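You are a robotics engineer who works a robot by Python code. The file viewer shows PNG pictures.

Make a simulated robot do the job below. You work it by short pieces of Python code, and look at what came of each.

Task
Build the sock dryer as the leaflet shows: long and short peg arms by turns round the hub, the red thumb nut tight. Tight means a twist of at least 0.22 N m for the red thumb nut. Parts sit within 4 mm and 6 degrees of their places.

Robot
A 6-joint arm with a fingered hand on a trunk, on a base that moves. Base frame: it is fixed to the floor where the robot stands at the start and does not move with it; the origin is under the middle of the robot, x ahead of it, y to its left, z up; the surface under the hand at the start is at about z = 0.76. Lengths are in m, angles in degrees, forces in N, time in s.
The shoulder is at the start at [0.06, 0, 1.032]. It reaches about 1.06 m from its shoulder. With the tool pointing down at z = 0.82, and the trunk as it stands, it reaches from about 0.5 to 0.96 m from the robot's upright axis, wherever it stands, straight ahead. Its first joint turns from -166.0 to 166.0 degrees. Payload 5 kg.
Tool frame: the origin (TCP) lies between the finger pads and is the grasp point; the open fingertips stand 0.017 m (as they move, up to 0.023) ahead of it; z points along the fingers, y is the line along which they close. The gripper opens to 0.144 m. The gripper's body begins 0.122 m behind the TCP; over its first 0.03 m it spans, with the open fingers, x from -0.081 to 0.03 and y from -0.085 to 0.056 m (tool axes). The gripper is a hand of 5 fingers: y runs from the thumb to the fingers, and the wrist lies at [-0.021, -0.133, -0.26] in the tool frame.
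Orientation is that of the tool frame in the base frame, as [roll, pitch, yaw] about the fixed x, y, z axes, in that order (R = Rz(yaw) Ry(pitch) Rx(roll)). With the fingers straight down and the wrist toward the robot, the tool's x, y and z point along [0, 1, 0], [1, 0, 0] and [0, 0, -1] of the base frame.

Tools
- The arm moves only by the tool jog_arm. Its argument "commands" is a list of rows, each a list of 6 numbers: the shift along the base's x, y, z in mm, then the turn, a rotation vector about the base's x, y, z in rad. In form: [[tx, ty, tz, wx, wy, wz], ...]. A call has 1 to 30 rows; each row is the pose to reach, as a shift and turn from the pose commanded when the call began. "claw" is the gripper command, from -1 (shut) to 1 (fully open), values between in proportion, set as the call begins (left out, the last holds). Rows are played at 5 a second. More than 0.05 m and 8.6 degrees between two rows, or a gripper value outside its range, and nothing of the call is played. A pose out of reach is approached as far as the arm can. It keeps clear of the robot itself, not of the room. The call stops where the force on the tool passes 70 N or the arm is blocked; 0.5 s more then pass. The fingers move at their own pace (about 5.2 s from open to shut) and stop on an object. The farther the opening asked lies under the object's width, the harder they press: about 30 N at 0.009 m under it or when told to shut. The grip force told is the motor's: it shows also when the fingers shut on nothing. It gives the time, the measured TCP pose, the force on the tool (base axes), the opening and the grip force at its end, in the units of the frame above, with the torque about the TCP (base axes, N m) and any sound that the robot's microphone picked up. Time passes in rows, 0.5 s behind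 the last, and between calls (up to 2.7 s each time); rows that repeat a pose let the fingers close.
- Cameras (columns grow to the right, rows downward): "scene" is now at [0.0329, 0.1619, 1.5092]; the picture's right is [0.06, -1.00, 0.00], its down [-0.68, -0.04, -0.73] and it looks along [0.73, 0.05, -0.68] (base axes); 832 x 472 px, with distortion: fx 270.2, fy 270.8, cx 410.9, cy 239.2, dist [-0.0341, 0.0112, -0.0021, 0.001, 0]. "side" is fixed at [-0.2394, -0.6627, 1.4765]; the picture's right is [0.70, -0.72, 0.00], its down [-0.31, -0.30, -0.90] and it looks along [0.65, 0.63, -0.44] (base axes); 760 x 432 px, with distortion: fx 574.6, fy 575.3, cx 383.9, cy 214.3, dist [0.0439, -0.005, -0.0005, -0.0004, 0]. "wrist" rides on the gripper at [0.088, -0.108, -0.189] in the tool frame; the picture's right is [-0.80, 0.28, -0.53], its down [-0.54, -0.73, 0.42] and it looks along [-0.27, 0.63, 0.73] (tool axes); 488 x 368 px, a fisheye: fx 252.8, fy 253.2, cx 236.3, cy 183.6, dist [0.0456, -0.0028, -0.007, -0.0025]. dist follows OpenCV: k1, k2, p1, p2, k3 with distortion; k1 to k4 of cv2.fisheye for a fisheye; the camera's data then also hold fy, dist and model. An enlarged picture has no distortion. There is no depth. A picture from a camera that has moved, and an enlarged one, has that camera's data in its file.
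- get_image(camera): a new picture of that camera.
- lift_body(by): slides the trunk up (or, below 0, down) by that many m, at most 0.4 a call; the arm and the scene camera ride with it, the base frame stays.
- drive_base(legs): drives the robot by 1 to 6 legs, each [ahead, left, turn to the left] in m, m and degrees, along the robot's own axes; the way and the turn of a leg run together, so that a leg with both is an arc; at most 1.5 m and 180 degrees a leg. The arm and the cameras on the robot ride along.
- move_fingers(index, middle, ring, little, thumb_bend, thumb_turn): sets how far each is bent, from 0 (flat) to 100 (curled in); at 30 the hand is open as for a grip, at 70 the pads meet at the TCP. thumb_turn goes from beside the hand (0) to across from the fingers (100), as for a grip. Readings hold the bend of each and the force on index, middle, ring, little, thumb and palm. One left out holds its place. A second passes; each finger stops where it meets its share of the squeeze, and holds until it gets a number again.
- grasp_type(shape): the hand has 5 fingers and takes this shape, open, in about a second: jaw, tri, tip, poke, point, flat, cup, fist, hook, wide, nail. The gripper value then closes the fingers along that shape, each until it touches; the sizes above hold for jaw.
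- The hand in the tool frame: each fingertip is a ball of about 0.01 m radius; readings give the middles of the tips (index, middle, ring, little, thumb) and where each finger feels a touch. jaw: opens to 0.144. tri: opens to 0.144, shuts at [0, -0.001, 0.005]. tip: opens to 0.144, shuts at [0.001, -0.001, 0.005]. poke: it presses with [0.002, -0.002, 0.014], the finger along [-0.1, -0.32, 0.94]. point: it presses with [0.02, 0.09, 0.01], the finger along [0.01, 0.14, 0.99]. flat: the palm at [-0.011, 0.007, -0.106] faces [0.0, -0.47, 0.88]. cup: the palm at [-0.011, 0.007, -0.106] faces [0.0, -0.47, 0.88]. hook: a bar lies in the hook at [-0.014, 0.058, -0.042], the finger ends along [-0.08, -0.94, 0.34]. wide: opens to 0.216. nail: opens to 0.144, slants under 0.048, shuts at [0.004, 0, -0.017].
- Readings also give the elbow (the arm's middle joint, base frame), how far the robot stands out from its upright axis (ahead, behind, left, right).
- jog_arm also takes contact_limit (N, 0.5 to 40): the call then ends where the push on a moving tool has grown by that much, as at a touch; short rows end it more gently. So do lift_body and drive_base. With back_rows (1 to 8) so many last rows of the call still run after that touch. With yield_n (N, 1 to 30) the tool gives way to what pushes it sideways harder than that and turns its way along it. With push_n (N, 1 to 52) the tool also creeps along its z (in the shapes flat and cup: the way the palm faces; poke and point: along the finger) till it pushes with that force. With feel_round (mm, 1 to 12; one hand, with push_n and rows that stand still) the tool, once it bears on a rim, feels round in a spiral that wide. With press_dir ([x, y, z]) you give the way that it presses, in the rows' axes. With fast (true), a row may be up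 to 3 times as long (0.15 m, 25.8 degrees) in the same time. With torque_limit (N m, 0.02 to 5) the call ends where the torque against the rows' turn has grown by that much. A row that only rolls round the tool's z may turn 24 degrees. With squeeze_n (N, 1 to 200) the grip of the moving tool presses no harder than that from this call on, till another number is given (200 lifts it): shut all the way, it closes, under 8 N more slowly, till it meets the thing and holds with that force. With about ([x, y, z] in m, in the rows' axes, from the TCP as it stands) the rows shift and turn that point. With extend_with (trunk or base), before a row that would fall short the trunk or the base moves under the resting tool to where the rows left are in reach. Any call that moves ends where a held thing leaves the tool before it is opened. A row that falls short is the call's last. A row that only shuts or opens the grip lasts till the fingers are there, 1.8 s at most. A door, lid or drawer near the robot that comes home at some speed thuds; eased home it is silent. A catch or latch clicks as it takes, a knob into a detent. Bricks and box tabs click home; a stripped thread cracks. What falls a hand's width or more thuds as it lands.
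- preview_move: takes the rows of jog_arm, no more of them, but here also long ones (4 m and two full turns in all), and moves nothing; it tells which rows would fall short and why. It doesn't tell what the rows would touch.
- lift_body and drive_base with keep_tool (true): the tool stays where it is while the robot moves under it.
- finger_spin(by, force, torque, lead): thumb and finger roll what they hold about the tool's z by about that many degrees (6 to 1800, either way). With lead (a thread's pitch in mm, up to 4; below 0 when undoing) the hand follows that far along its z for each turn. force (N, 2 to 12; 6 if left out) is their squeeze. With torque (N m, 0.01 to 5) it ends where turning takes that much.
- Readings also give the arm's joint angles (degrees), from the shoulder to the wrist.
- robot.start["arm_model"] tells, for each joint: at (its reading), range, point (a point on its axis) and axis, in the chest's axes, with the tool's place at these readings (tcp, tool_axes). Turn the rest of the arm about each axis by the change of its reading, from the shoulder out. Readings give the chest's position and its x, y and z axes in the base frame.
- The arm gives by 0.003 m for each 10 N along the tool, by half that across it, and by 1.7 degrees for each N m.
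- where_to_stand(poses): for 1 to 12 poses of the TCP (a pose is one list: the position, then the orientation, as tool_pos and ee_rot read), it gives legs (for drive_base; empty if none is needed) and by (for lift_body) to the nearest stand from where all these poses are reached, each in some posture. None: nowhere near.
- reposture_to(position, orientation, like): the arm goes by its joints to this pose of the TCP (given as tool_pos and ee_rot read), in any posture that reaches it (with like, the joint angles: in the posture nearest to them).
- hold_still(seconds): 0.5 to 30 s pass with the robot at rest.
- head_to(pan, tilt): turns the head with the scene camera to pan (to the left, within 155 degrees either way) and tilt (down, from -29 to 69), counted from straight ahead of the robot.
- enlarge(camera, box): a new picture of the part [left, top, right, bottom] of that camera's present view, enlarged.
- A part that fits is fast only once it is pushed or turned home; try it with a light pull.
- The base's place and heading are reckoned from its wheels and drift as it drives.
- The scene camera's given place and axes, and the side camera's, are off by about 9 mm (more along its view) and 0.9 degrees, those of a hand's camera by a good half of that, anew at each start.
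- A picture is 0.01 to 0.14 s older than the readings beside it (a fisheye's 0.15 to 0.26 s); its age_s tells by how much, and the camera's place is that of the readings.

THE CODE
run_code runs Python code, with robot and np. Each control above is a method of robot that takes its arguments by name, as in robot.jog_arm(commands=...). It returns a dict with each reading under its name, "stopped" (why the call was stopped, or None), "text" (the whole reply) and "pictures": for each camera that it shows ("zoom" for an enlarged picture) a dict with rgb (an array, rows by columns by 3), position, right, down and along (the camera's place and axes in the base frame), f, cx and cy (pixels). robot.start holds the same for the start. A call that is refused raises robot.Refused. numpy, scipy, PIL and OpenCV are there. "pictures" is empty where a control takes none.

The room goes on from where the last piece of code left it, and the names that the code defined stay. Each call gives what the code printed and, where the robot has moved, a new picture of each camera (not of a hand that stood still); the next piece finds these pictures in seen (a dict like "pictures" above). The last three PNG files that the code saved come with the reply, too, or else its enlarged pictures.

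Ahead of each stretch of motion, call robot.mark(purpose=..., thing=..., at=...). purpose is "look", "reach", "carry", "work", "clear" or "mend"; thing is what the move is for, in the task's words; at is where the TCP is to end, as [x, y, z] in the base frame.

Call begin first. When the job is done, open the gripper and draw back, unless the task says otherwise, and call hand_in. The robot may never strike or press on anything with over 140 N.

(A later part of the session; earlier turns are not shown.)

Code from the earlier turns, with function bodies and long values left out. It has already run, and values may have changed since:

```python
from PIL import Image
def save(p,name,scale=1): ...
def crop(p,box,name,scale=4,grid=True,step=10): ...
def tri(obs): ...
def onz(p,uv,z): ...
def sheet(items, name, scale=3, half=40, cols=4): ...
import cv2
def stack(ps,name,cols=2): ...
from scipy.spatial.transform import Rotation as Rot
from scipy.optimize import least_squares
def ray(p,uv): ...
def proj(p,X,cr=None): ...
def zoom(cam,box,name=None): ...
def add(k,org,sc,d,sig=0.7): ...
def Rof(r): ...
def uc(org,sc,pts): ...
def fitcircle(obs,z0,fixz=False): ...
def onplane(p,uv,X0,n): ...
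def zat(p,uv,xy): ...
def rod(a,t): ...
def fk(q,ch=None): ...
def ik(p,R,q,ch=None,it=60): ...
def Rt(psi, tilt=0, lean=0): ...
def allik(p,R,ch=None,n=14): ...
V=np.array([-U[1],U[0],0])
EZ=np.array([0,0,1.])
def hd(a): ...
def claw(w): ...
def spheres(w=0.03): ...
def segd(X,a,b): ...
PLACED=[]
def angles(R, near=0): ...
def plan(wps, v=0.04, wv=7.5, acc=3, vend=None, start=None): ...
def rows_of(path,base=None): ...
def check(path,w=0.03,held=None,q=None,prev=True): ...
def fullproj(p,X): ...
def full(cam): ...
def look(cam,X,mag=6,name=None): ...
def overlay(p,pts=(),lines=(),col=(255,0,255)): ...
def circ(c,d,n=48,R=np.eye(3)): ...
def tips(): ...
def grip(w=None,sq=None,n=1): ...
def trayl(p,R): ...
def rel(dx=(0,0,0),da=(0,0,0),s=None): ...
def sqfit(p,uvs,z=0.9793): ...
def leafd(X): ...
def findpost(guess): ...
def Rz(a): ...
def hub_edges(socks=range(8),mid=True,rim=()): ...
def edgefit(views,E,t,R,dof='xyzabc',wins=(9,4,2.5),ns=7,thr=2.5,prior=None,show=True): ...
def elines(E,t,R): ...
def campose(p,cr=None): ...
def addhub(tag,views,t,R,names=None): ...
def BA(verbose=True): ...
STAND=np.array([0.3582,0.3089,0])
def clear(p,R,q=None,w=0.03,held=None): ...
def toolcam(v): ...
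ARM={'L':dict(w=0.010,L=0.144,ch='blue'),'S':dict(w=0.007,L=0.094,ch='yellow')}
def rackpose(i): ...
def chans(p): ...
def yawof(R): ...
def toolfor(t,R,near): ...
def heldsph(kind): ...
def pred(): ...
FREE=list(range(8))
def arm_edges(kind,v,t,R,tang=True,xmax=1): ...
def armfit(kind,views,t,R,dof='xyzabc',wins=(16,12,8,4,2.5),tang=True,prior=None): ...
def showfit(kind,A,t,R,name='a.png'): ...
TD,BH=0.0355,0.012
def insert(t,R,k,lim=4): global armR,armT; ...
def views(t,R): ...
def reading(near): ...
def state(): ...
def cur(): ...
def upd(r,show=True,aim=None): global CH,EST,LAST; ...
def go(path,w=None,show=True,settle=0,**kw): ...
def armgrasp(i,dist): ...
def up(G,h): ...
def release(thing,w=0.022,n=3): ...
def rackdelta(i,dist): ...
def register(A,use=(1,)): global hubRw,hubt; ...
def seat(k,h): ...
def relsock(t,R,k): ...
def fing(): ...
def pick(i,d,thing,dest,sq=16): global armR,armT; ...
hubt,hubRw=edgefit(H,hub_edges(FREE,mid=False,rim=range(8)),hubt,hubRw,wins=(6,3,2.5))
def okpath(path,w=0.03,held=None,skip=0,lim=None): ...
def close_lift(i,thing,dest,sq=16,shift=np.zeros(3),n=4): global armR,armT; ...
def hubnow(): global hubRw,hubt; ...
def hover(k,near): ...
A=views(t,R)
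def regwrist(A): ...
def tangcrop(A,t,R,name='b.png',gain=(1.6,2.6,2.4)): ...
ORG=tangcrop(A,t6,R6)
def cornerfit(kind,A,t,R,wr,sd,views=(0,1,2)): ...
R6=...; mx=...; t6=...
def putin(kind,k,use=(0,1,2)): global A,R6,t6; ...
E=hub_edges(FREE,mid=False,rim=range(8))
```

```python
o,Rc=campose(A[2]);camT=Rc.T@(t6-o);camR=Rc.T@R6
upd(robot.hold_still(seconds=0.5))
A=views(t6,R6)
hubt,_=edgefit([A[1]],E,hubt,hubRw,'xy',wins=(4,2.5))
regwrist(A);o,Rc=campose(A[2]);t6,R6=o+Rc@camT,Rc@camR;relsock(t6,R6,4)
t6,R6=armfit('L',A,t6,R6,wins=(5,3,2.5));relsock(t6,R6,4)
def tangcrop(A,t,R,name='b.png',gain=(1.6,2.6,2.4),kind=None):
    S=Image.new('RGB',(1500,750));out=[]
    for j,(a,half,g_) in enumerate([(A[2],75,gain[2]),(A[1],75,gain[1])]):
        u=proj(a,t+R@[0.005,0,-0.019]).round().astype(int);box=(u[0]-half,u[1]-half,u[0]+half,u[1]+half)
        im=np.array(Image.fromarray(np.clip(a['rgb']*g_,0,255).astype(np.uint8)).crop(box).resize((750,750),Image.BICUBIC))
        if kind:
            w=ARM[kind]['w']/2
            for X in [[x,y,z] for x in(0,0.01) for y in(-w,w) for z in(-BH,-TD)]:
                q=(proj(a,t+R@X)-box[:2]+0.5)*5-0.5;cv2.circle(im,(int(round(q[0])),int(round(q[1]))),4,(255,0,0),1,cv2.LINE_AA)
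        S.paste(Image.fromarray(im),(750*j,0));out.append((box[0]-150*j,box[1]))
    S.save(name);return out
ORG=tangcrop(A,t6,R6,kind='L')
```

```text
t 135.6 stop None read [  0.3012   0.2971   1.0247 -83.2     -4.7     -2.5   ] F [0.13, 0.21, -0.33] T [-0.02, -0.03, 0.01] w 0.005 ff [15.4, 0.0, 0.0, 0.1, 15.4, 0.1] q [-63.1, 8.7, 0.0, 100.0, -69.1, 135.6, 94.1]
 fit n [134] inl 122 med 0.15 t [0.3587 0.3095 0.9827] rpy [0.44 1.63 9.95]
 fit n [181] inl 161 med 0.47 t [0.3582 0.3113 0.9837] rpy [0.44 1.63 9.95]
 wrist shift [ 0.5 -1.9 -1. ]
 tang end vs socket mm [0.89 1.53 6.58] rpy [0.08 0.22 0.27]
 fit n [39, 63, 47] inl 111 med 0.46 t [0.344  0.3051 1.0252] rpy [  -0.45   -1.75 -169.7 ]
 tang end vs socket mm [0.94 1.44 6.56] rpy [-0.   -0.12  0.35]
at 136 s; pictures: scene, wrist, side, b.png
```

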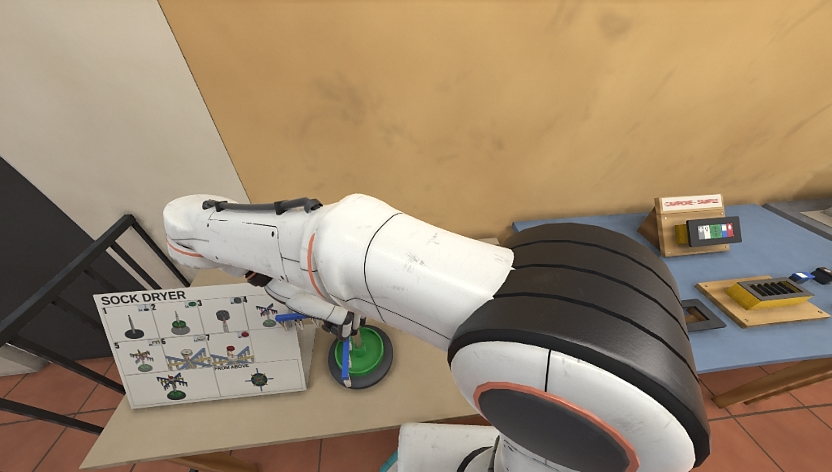

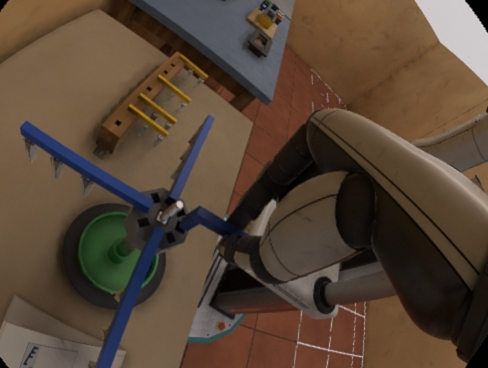

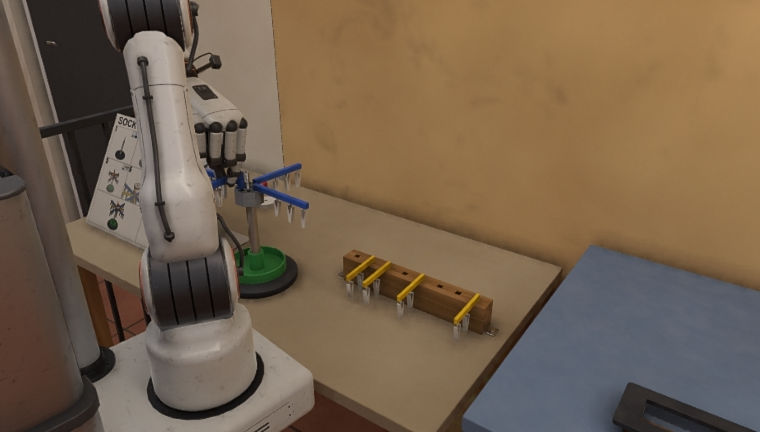

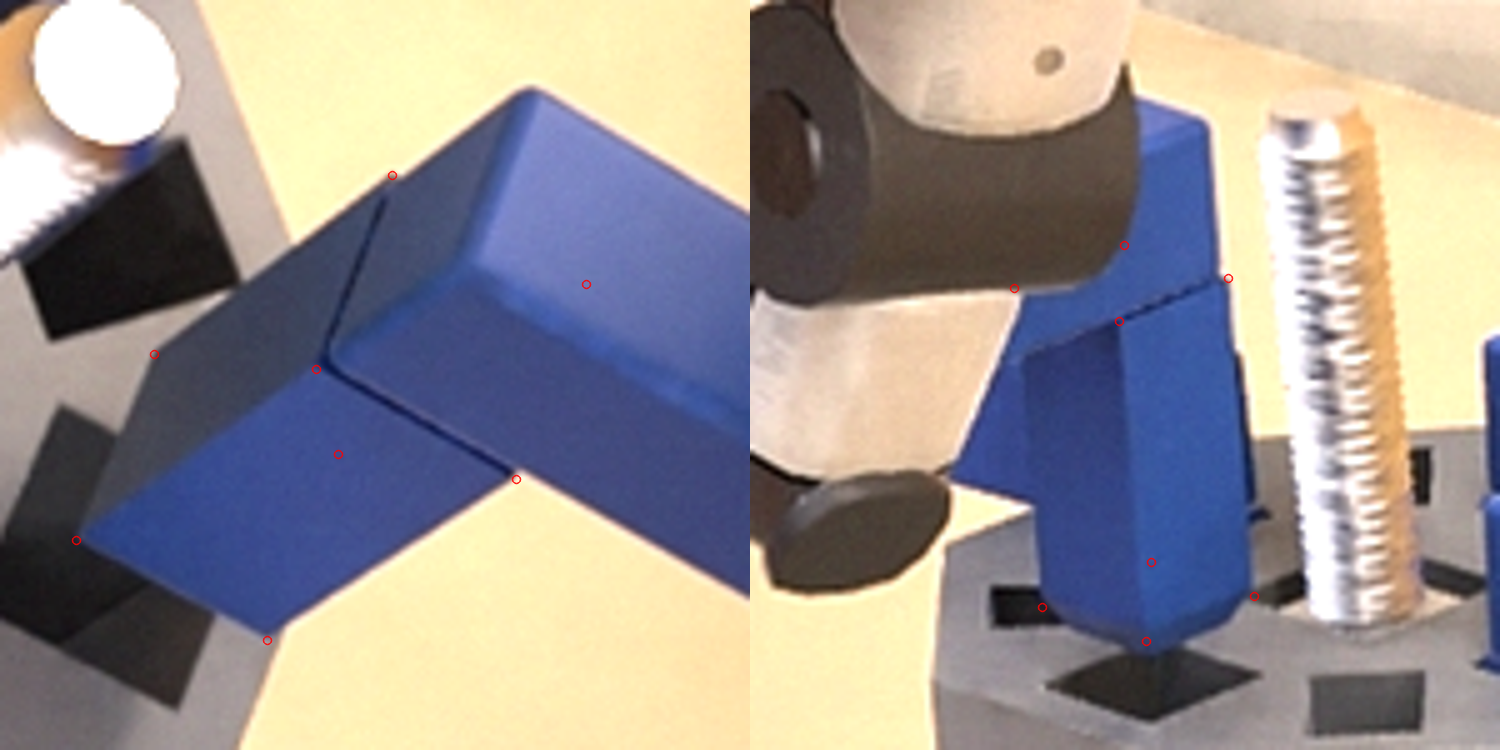

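```python
r=putin('L',4)
```

```text
tang end vs socket mm [0.94 1.44 6.56] rpy [-0.   -0.12  0.35]
t 138.5 stop None read [  0.3005   0.3012   0.9956 -83.3     -4.7     -2.5   ] F [0.4, -0.2, -0.2] T [0.0, 0.01, -0.01] w 0.005 ff [15.5, 0.0, 0.0, 0.0, 15.4, 0.0] q [-63.2, 10.2, 0.0, 102.4, -64.4, 129.2, 99.9]
 fit n [164] inl 130 med 0.51 t [0.3574 0.3121 0.9833] rpy [0.44 1.63 9.95]
 wrist shift [ 1.3 -2.6 -0.6]
 fit n [40, 37, 24] inl 71 med 0.45 t [0.3433 0.3064 0.9955] rpy [  -0.42   -1.65 -170.36]
 tang end vs socket mm [  0.46   0.2  -23.12] rpy [ 0.01 -0.02 -0.3 ]
at 139 s; pictures: scene, wrist, side, a.png
```

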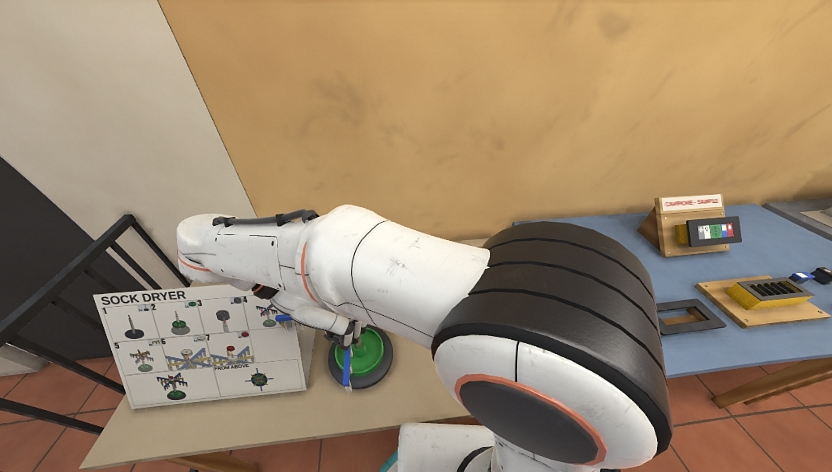

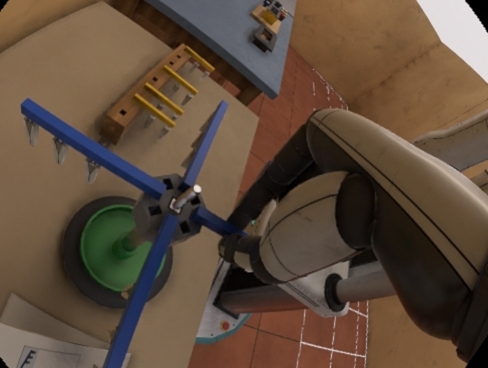

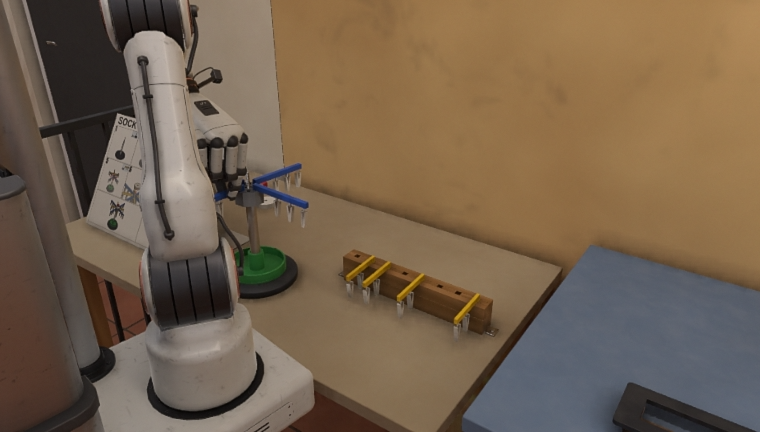

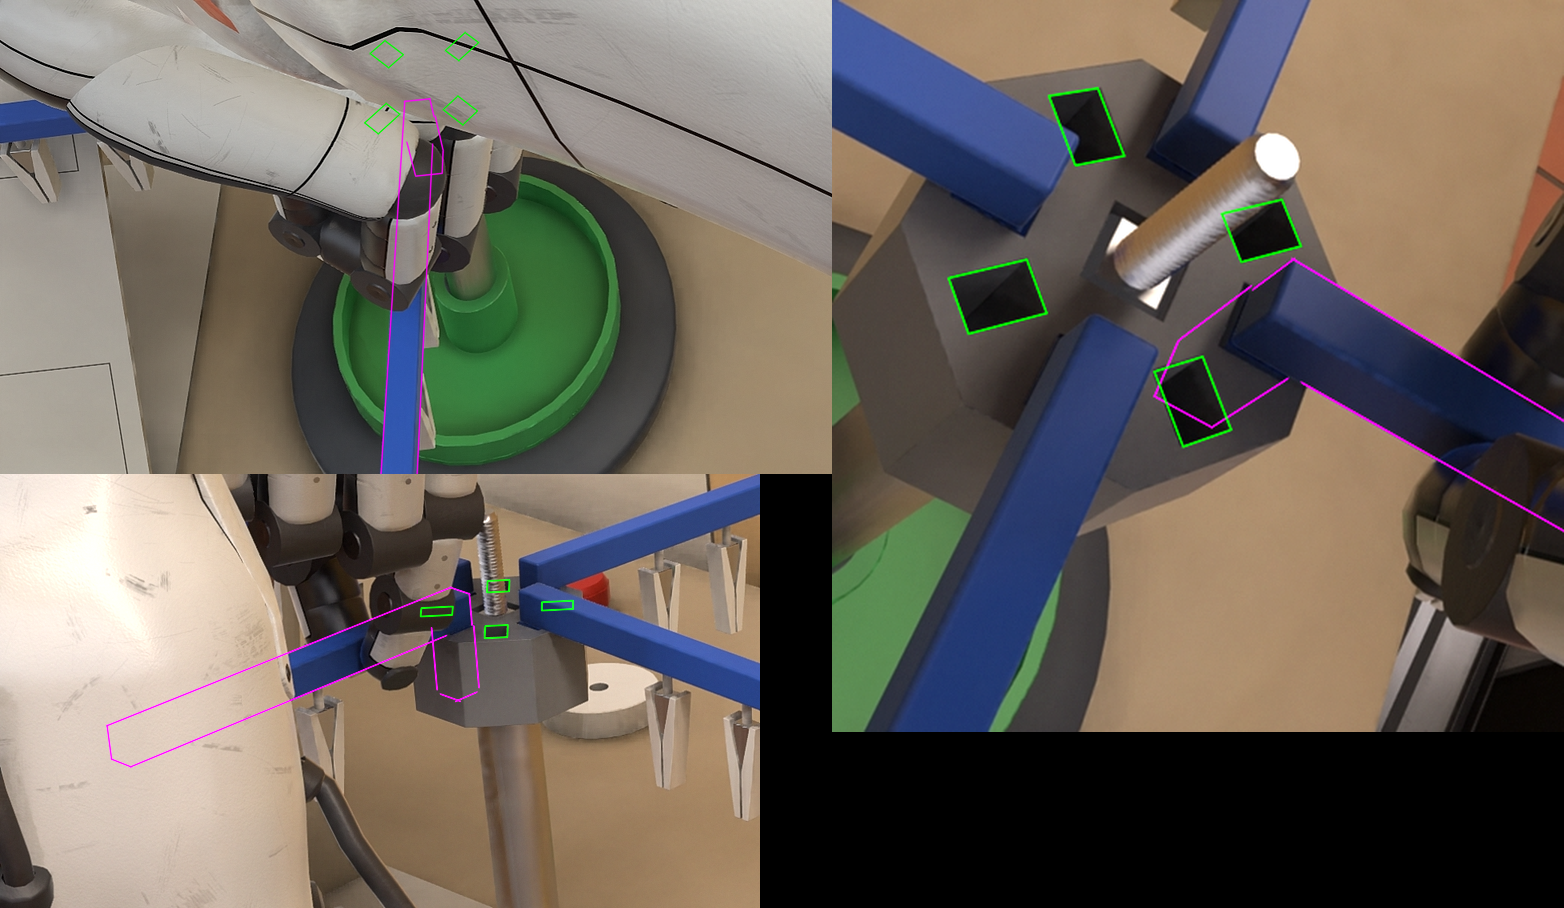

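```python
PLACED.append((189.5,0.16))
DS=0.047;OFF=0.007
G=armgrasp(2,DS)+np.r_[OFF*V,0,0,0]
path=plan([rel(0.035*EZ),np.r_[0.40,0.15,1.045,-83,-2,-3],up(G,0.10),up(G,0.025)])
okpath(np.vstack([path,G]),0.04,skip=3)
release('long peg arm',w=0.040);fing()
robot.mark(purpose='reach',thing='short peg arm',at=G[:3].round(4).tolist())
r=go(path,settle=1);fing()
d=rackdelta(2,DS)
H=hubnow();save(look('scene',STAND+0.97*EZ,3),'b.png')
```

```text
rows 15 {'post': (31, 3), 'leaf': (164, 14), 'table': (53, 14), 'wall': (236, 10), 'arms': (2, 14), 'hub': (46, 3)} jump 7.2 [-34.  16.   0. 122. -62.  81. 116.] every row is in reach
Traceback (most recent call last):
  File "code77", line 6, in <module>
    okpath(np.vstack([path,G]),0.04,skip=3)
    ~~~~~~^^^^^^^^^^^^^^^^^^^^^^^^^^^^^^^^^
  File "code61", line 13, in okpath
    assert good and txt.startswith('every') and jump<20 and min(v[0] for v in m.values())>=(lim if lim is not None else 8)
           ^^^^^^^^^^^^^^^^^^^^^^^^^^^^^^^^^^^^^^^^^^^^^^^^^^^^^^^^^^^^^^^^^^^^^^^^^^^^^^^^^^^^^^^^^^^^^^^^^^^^^^^^^^^^^^^
AssertionError
at 139 s; pictures: scene, wrist, side
```

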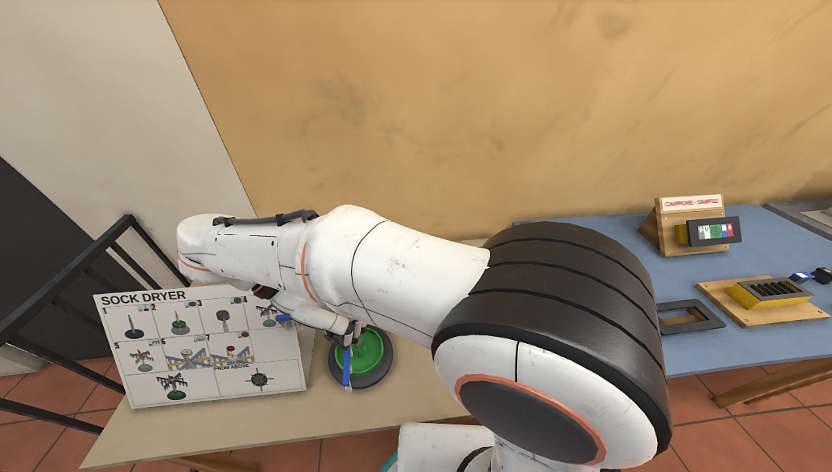

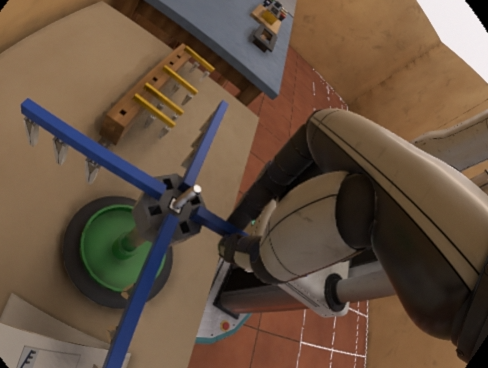

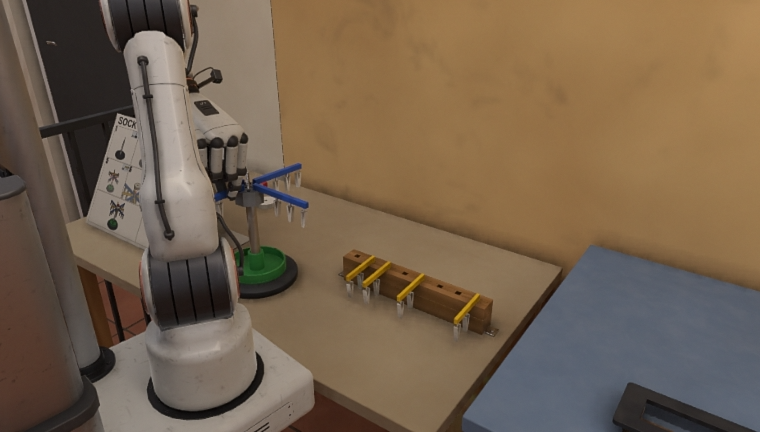

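```python
for i in (2,3):
  for tl in (0,-8,-14):
    PICKA=np.array([-83.0,tl,-3.5]);G=armgrasp(i,DS)+np.r_[OFF*V*(i==2),0,0,0]
    q,ok=ik(G[:3],Rt(*G[3:]),[-34,16,0,122,-62,81,116]);print(i,tl,ok,q.round(),{k:round(v*1000) for k,v in clear(G[:3],Rt(*G[3:]),q,0.04).items()})
for k,psi,qi in [(7,52,[-29,-19,0,128,12,46,-52]),(1,142,[-32,15,0,92,-1,108,-153]),(5,-38,[-65,-13,0,123,-66,96,81]),(3,-128,[-54,19,0,87,-58,145,122])]:
  for tl in (-3,-11,-17):
    o=[]
    for z in (1.03,0.995):
        p=STAND+0.0675*hd(10+45*k)+z*EZ;q,ok=ik(p,Rt(psi,tl,-3.5),qi);o+=[ok,q.round()]
    print(k,tl,*o,{k:round(v*1000) for k,v in clear(p,Rt(psi,tl,-3.5),q,0.036).items()})
```

```text
2 0 True [-34.  16.   0. 122. -62.  81. 116.] {'post': 53, 'leaf': 164, 'table': 53, 'wall': 236, 'arms': 2, 'hub': 61}
2 -8 True [-32.  20.   0. 116. -60.  87. 105.] {'post': 75, 'leaf': 166, 'table': 53, 'wall': 210, 'arms': 24, 'hub': 76}
2 -14 True [-30.  23.   0. 111. -60.  93.  97.] {'post': 93, 'leaf': 171, 'table': 53, 'wall': 192, 'arms': 40, 'hub': 89}
3 0 True [-27.  14.   0. 125. -64.  77. 115.] {'post': 89, 'leaf': 212, 'table': 53, 'wall': 236, 'arms': 22, 'hub': 93}
3 -8 True [-26.  18.   0. 119. -62.  83. 104.] {'post': 107, 'leaf': 214, 'table': 53, 'wall': 210, 'arms': 42, 'hub': 108}
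3 -14 True [-25.  21.   0. 114. -62.  89.  96.] {'post': 122, 'leaf': 217, 'table': 53, 'wall': 192, 'arms': 56, 'hub': 120}
7 -3 True [-29. -22.   0. 130.  12.  40. -49.] True [-29. -20.   0. 134.  17.  35. -52.] {'post': 48, 'leaf': 123, 'table': 216, 'wall': 287, 'arms': 10, 'hub': 30}
7 -11 True [-35. -24.   0. 132.  -3.  35. -34.] True [-35. -22.   0. 136.  -1.  29. -33.] {'post': 45, 'leaf': 113, 'table': 216, 'wall': 298, 'arms': 9, 'hub': 30}
7 -17 True [-40. -25.   0. 133. -19.  34. -20.] True [-40. -23.   0. 137. -19.  27. -16.] {'post': 43, 'leaf': 106, 'table': 217, 'wall': 306, 'arms': 8, 'hub': 31}
1 -3 True [ -31.   16.    0.   91.    4.  107. -152.] True [ -31.   17.    0.   94.    7.  102. -153.] {'post': 48, 'leaf': 22, 'table': 216, 'wall': 226, 'arms': 10, 'hub': 30}
1 -11 True [ -30.   11.    0.   98.   11.   99. -156.] True [ -30.   12.    0.  101.   13.   95. -157.] {'post': 45, 'leaf': 33, 'table': 216, 'wall': 252, 'arms': 9, 'hub': 30}
1 -17 True [ -29.    7.    0.  103.   16.   94. -160.] True [ -29.    9.    0.  106.   18.   90. -162.] {'post': 43, 'leaf': 41, 'table': 217, 'wall': 271, 'arms': 8, 'hub': 31}
5 -3 True [-68. -12.   0. 122. -71. 105.  80.] True [-68. -10.   0. 125. -69.  99.  85.] {'post': 48, 'leaf': 174, 'table': 216, 'wall': 409, 'arms': 10, 'hub': 30}
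5 -11 True [-67.  -6.   0. 116. -73. 112.  70.] True [-67.  -4.   0. 120. -70. 106.  76.] {'post': 45, 'leaf': 148, 'table': 216, 'wall': 400, 'arms': 9, 'hub': 30}
5 -17 True [-66.  -2.   0. 113. -75. 117.  63.] True [-66.  -0.   0. 116. -71. 111.  69.] {'post': 43, 'leaf': 129, 'table': 217, 'wall': 393, 'arms': 8, 'hub': 31}
3 -3 True [-55.  22.   0.  83. -63. 157. 115.] True [-55.  23.   0.  86. -54. 145. 124.] {'post': 48, 'leaf': 85, 'table': 216, 'wall': 290, 'arms': 10, 'hub': 30}
3 -11 True [-52.  21.   0.  83. -59. 157. 108.] True [-52.  23.   0.  86. -50. 146. 117.] {'post': 45, 'leaf': 85, 'table': 216, 'wall': 273, 'arms': 9, 'hub': 30}
3 -17 True [-49.  22.   0.  83. -58. 159. 102.] True [-49.  23.   0.  87. -48. 147. 111.] {'post': 43, 'leaf': 85, 'table': 217, 'wall': 261, 'arms': 8, 'hub': 31}
at 139 s; pictures: none, as the robot has not moved
```

```python
PICKA=np.array([-83.0,-9,-3.5])
G=armgrasp(2,DS)+np.r_[OFF*V,0,0,0]
path=plan([rel(0.035*EZ),np.r_[0.41,0.15,1.045,-83,-7,-3],up(G,0.10),up(G,0.025)])
okpath(np.vstack([path,G]),0.04,skip=3)
release('long peg arm',w=0.040);fing()
robot.mark(purpose='reach',thing='short peg arm',at=G[:3].round(4).tolist())
r=go(path,settle=1);fing()
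d=rackdelta(2,DS)
H=hubnow();save(look('scene',STAND+0.97*EZ,3),'b.png')
```

```text
rows 15 {'post': (28, 3), 'leaf': (167, 14), 'table': (53, 14), 'wall': (207, 14), 'arms': (27, 14), 'hub': (44, 3)} jump 6.3 [-31.  21.   0. 115. -60.  88. 104.] every row is in reach
t 140.3 stop None read [  0.3005   0.3012   0.9958 -83.3     -4.7     -2.5   ] F [-0.14, 0.06, -0.23] T [-0.01, -0.02, 0.01] w 0.042 ff [0.1, 0.1, 0.1, 0.1, 0.1, 0.0] q [-63.2, 10.2, 0.0, 102.4, -64.4, 129.2, 99.9]
  tips [0.0001, 0.0298, 0.0049] [0.0004, -0.0313, 0.0043] mid [-0.0128, -0.0057, -0.0692] bend [58.0, 94.0, 95.0, 96.0, 58.0, 100.0] gf 0.1
t 143.7 stop None read [  0.4661   0.0964   0.8581 -83.      -8.8     -3.6   ] F [-0.8, 0.1, -0.1] T [-0.01, 0.02, -0.01] w 0.0417 ff [0.0, 0.0, 0.1, 0.0, 0.0, 0.1] q [-31.3, 17.8, 0.0, 114.5, -61.3, 91.7, 100.5]
  tips [0.0001, 0.0298, 0.0049] [0.0004, -0.0313, 0.0043] mid [-0.0121, -0.005, -0.0676] bend [58.0, 93.0, 95.0, 96.0, 58.0, 100.0] gf 0.0
 fit n [21] inl 20 med 0.59 t [0.5184 0.0996 0.8351] rpy [   0.      2.21 -170.5 ]
 seen-known [0.  0.8 0. ] toolcam-est [ 0.7  0.9 -2.8] delta cam [  0.5  -6.7 -22.6] delta est [  1.2  -6.6 -25.3]
 fit n [157, 86] inl 231 med 0.26 t [0.3577 0.3094 0.9824] rpy [-0.08 -0.12  9.75]
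at 144 s; pictures: scene, wrist, side, a.png, b.png
```

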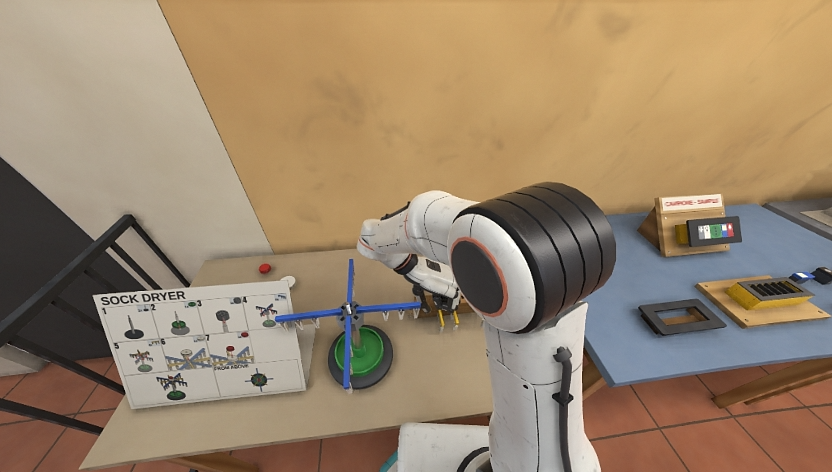

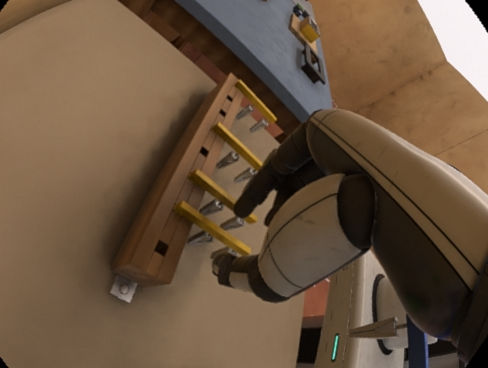

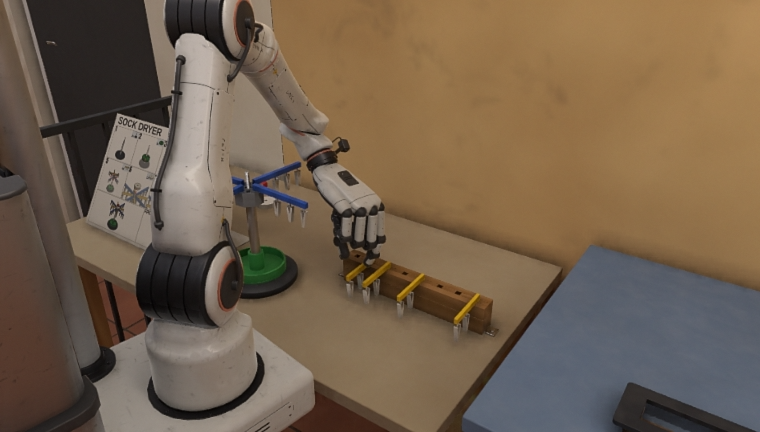

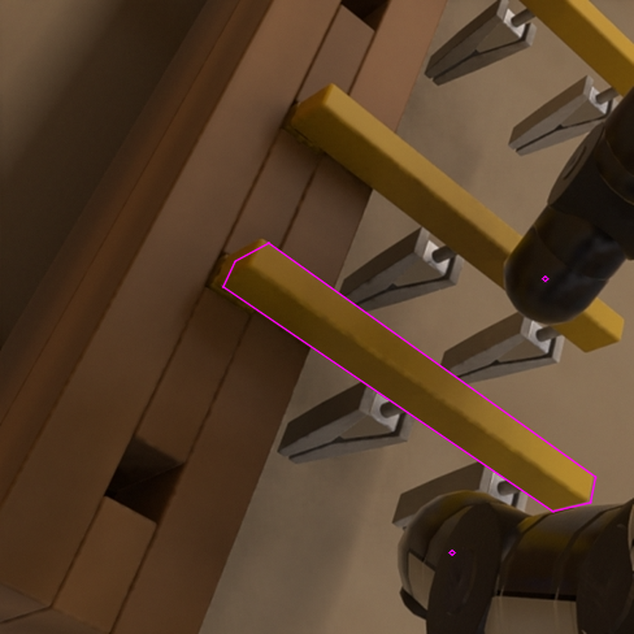

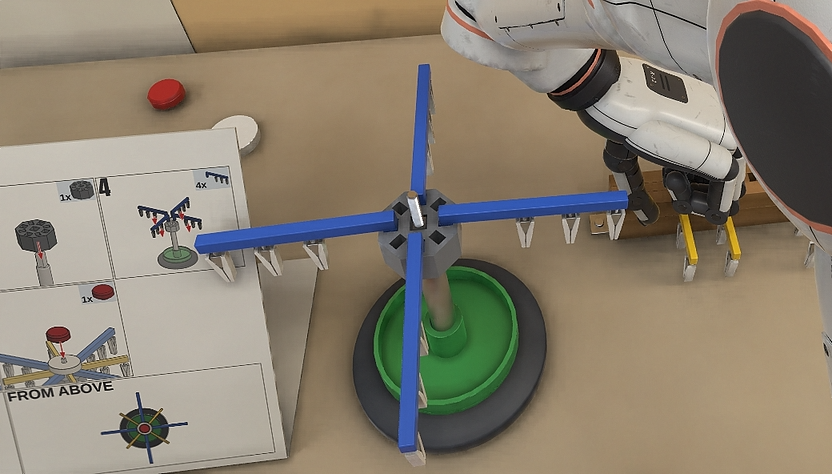

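```python
def descend(d):
    s=state();G=np.r_[s[:3]+d,PICKA]
    r=go(np.array([s+(G-s)*np.r_[min(1,2*f),min(1,2*f),f,[min(1,2*f)]*3] for f in(0.1,0.3,0.5,0.7,0.88,1)]),contact_limit=4);fing()
    assert not r['stopped'] and max(r['finger forces'])<2
descend(d+OFF*V)
t4,R4,A=close_lift(2,'short peg arm',STAND+0.0675*hd(55)+0.995*EZ,sq=14,shift=-OFF*V,n=7)
G=hover(1,142);print(G)
path=plan([rel([0.005,-0.003,0.06]),np.r_[0.52,0.10,1.01,-45,G[4:]],np.r_[0.50,0.25,1.085,50,G[4:]],np.r_[STAND[:2]+0.10*hd(45)[:2],1.075,G[3]-12,G[4:]],np.r_[G[:3]+0.008*hd(55)+0.016*EZ,G[3:]],G],v=0.035,wv=8.2)
okpath(path,0.008,heldsph('S'),lim=3)
```

```text
t 145.4 stop None read [  0.4668   0.0968   0.831  -83.      -8.8     -3.5   ] F [-0.5, -0.3, 0.2] T [-0.04, 0.02, -0.01] w 0.0417 ff [0.0, 0.2, 0.0, 0.1, 0.0, 0.0] q [-31.3, 20.3, 0.0, 115.2, -60.3, 88.2, 103.8]
  tips [0.0001, 0.0298, 0.0049] [0.0004, -0.0313, 0.0043] mid [-0.0121, -0.005, -0.0676] bend [58.0, 93.0, 95.0, 96.0, 58.0, 100.0] gf 0.0
t 147.9 stop None read [  0.4681   0.0908   0.8329 -83.1     -8.9     -3.7   ] F [-0.1, -0.25, 0.14] T [-0.01, 0.01, -0.03] w 0.0025 ff [12.6, 0.0, 0.0, 0.1, 12.1, 0.0] q [-30.5, 20.0, 0.0, 115.6, -60.6, 87.7, 103.6]
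  tips [0.0026, 0.0092, 0.0064] [0.0004, -0.0141, 0.0038] mid [-0.0122, -0.0051, -0.0762] bend [69.0, 97.0, 99.0, 100.0, 68.0, 100.0] gf 14.2
t 149.7 stop None read [  0.4674   0.0909   0.863  -83.1     -8.9     -3.6   ] F [-0.9, -0.5, 0.3] T [0.02, -0.01, 0.01] w 0.0021 ff [12.4, 0.1, 0.0, 0.0, 12.3, 0.0] q [-30.7, 16.6, 0.0, 115.2, -61.5, 91.8, 99.8]
  tips [0.0023, 0.0078, 0.0055] [0.0004, -0.0141, 0.0038] mid [-0.0119, -0.0029, -0.0833] bend [69.0, 100.0, 100.0, 100.0, 68.0, 100.0] gf 14.2
 fit n [42, 47] inl 63 med 0.63 t [0.5149 0.1029 0.8642] rpy [   2.27   -0.19 -168.66]
in hand before [ 0.0502 -0.0014 -0.0107] now [ 0.0484 -0.006  -0.0096]
[  0.3947   0.3667   1.0231 140.7363  -8.9336  -1.13  ]
rows 33 {'post': (7, 32), 'leaf': (46, 32), 'table': (59, 0), 'wall': (202, 2), 'arms': (7, 32), 'hub': (8, 32)} jump 13.6 [ -32.   11.    0.   98.   10.   97. -151.] would fall short: row 24, 25, 26, 27, 28, 29, 30 (row 24: joint 5 at its end (1 is at the shoulder); short by 0.01 m and 181.0 degrees; another posture of the arm reaches the last pose; with extend_with the robot looks for a place from which the rows are in reach)
Traceback (most recent call last):
  File "code80", line 10, in <module>
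    okpath(path,0.008,heldsph('S'),lim=3)
    ~~~~~~^^^^^^^^^^^^^^^^^^^^^^^^^^^^^^^
  File "code61", line 13, in okpath
    assert good and txt.startswith('every') and jump<20 and min(v[0] for v in m.values())>=(lim if lim is not None else 8)
           ^^^^^^^^^^^^^^^^^^^^^^^^^^^^^^^^^^^^^^^^^^^^^^^^^^^^^^^^^^^^^^^^^^^^^^^^^^^^^^^^^^^^^^^^^^^^^^^^^^^^^^^^^^^^^^^
AssertionError
at 150 s; pictures: scene, wrist, side, a.png
```

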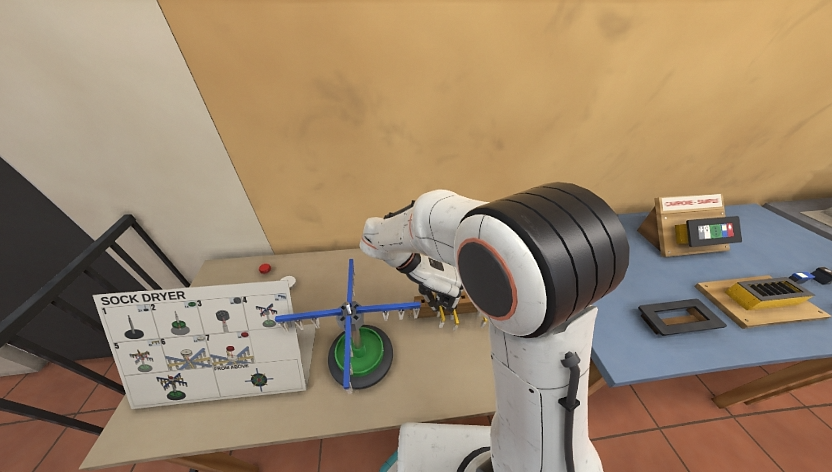

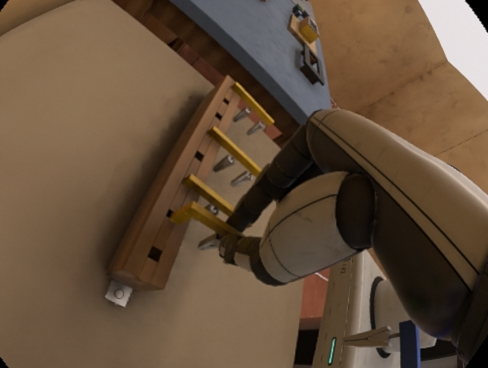

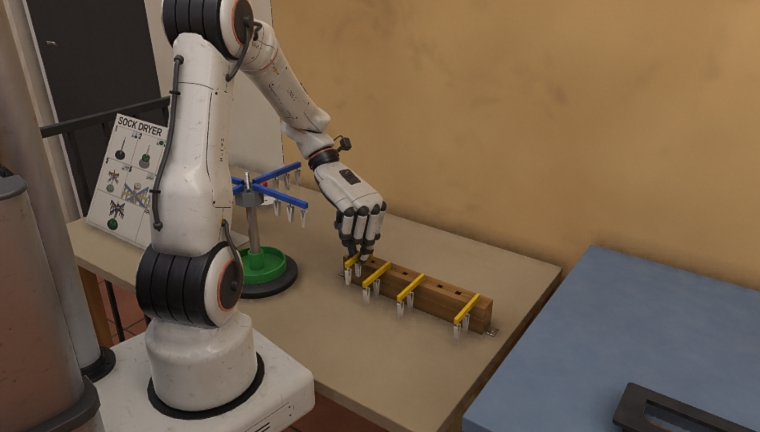

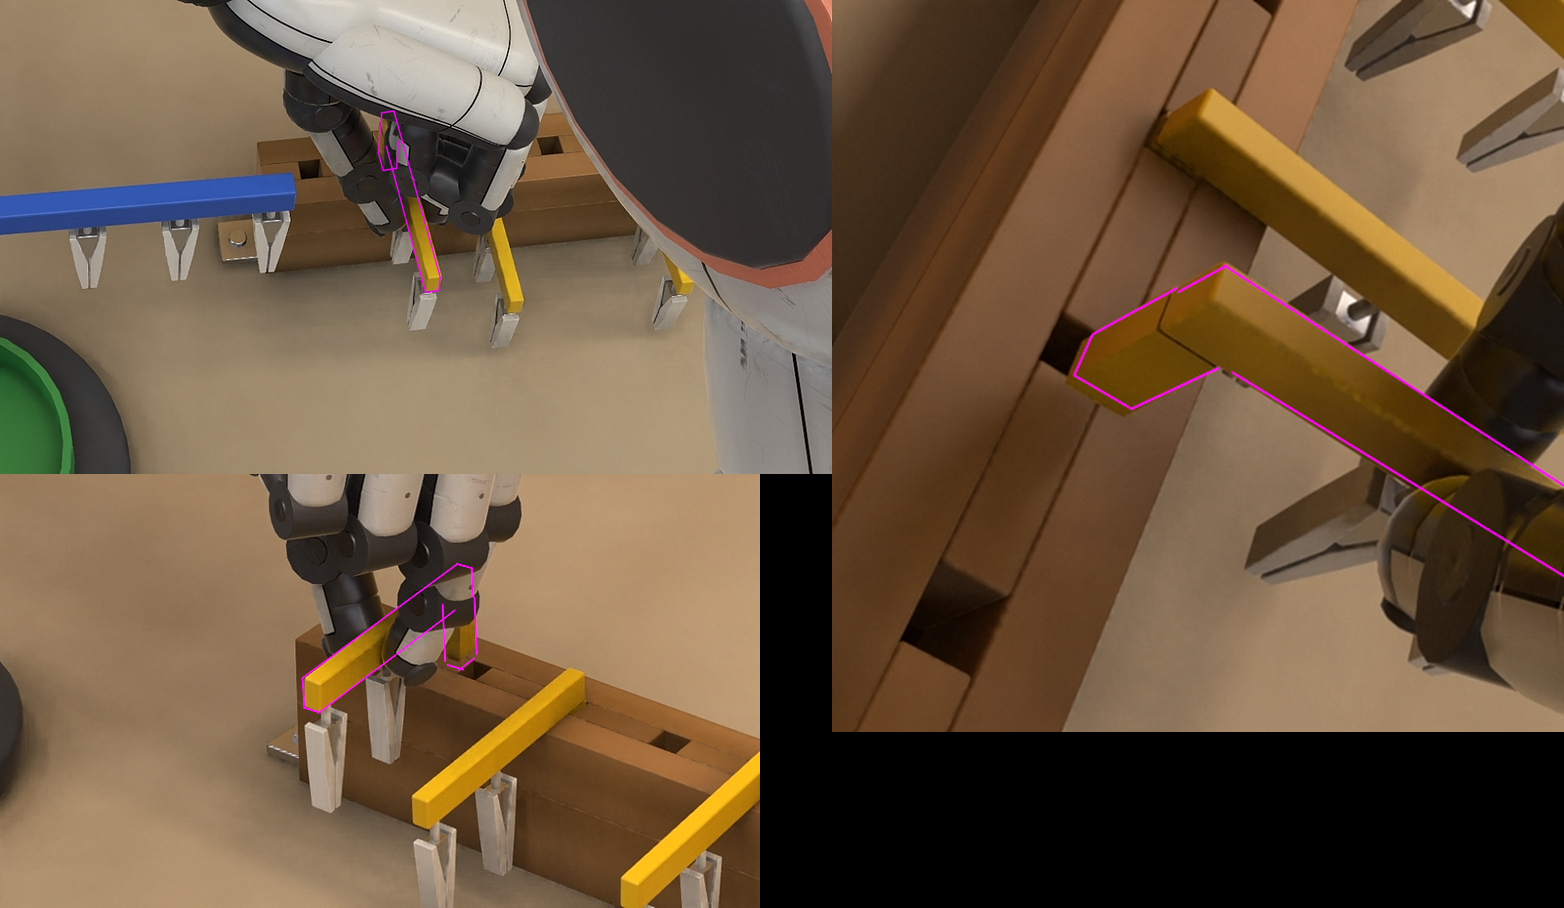

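```python
def rows_of(path,base=None):
    b=state() if base is None else base;Rb=Rt(*b[3:]);out=[];prev=np.zeros(3)
    for w in path:
        rv=Rot.from_matrix(Rt(*w[3:])@Rb.T).as_rotvec();n=np.linalg.norm(rv)
        if n>1:
            alt=rv*(1-2*np.pi/n)
            if np.linalg.norm(alt-prev)<np.linalg.norm(rv-prev): rv=alt
        prev=rv;out.append([*((w[:3]-b[:3])*1000).round(2).tolist(),*rv.round(5).tolist()])
    return out
path=plan([rel([0.005,-0.003,0.06]),np.r_[0.52,0.10,1.01,-45,G[4:]],np.r_[0.50,0.25,1.085,50,G[4:]],np.r_[STAND[:2]+0.10*hd(45)[:2],1.075,G[3]-12,G[4:]],np.r_[G[:3]+0.008*hd(55)+0.016*EZ,G[3:]],up(G,0.002)],v=0.035,wv=9.8)
okpath(path,0.008,heldsph('S'),lim=3)
r=go(path,fast=True);upd(robot.hold_still(seconds=0.7));fing()
t,R=pred();A=views(t,R)
def measure(kind,k,t,R,use=(0,1,2),hubviews=(1,)):
    global hubt,hubRw,t6,R6,ORG
    E=hub_edges(FREE,mid=False,rim=range(8))
    if hubviews: hubt,hubRw=edgefit([A[i] for i in hubviews],E,hubt,hubRw,'xy',wins=(4,2.5),prior=lambda t_,R_:(t_-hubt)[:2]/0.0005)
    regwrist(A)
    t6,R6=armfit(kind,[A[i] for i in use],t,R,wins=(16,12,10,8,6,4,2.5));relsock(t6,R6,k)
    showfit(kind,A,t6,R6);ORG=tangcrop(A,t6,R6,kind=kind,gain=(1,1.6,1.5))
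measure('S',1,t,R)
```

```text
rows 28 {'post': (7, 27), 'leaf': (47, 26), 'table': (59, 0), 'wall': (202, 2), 'arms': (8, 27), 'hub': (10, 27)} jump 16.5 [ -32.   10.    0.   97.    9.   97. -151.] every row is in reach
t 155.8 stop None read [  0.3953   0.3666   1.0247 140.8     -9.      -0.9   ] F [0.9, 1.2, -0.6] T [-0.02, -0.02, -0.01] w 0.0009 ff [13.1, 0.0, 0.1, 0.1, 13.2, 0.0] q [-31.6, 10.1, 0.0, 97.8, 9.6, 96.9, -151.2]
t 156.5 stop None read [  0.3937   0.3675   1.0245 140.6     -8.8     -1.    ] F [0.33, -0.04, -0.59] T [-0.01, 0.01, 0.04] w 0.0009 ff [13.0, 0.1, 0.0, 0.0, 13.2, 0.1] q [-31.7, 10.2, 0.0, 97.9, 9.6, 96.9, -151.1]
  tips [0.002, 0.0095, 0.0058] [0.0011, -0.0138, 0.0037] mid [-0.0119, -0.0035, -0.0841] bend [69.0, 100.0, 100.0, 100.0, 69.0, 100.0] gf 14.2
 fit n [83] inl 68 med 0.35 t [0.3578 0.3095 0.9824] rpy [-0.08 -0.12  9.75]
 fit n [162] inl 158 med 0.47 t [0.3588 0.3109 0.9839] rpy [-0.08 -0.12  9.75]
 wrist shift [-1.  -1.4 -1.6]
 fit n [79, 62, 48] inl 139 med 0.37 t [0.3635 0.3229 1.0281] rpy [-4.2   2.57 54.2 ]
 tang end vs socket mm [-2.92  0.38 10.08] rpy [-4.07  2.6  -0.54]
at 156 s; pictures: scene, wrist, side, a.png, b.png
```

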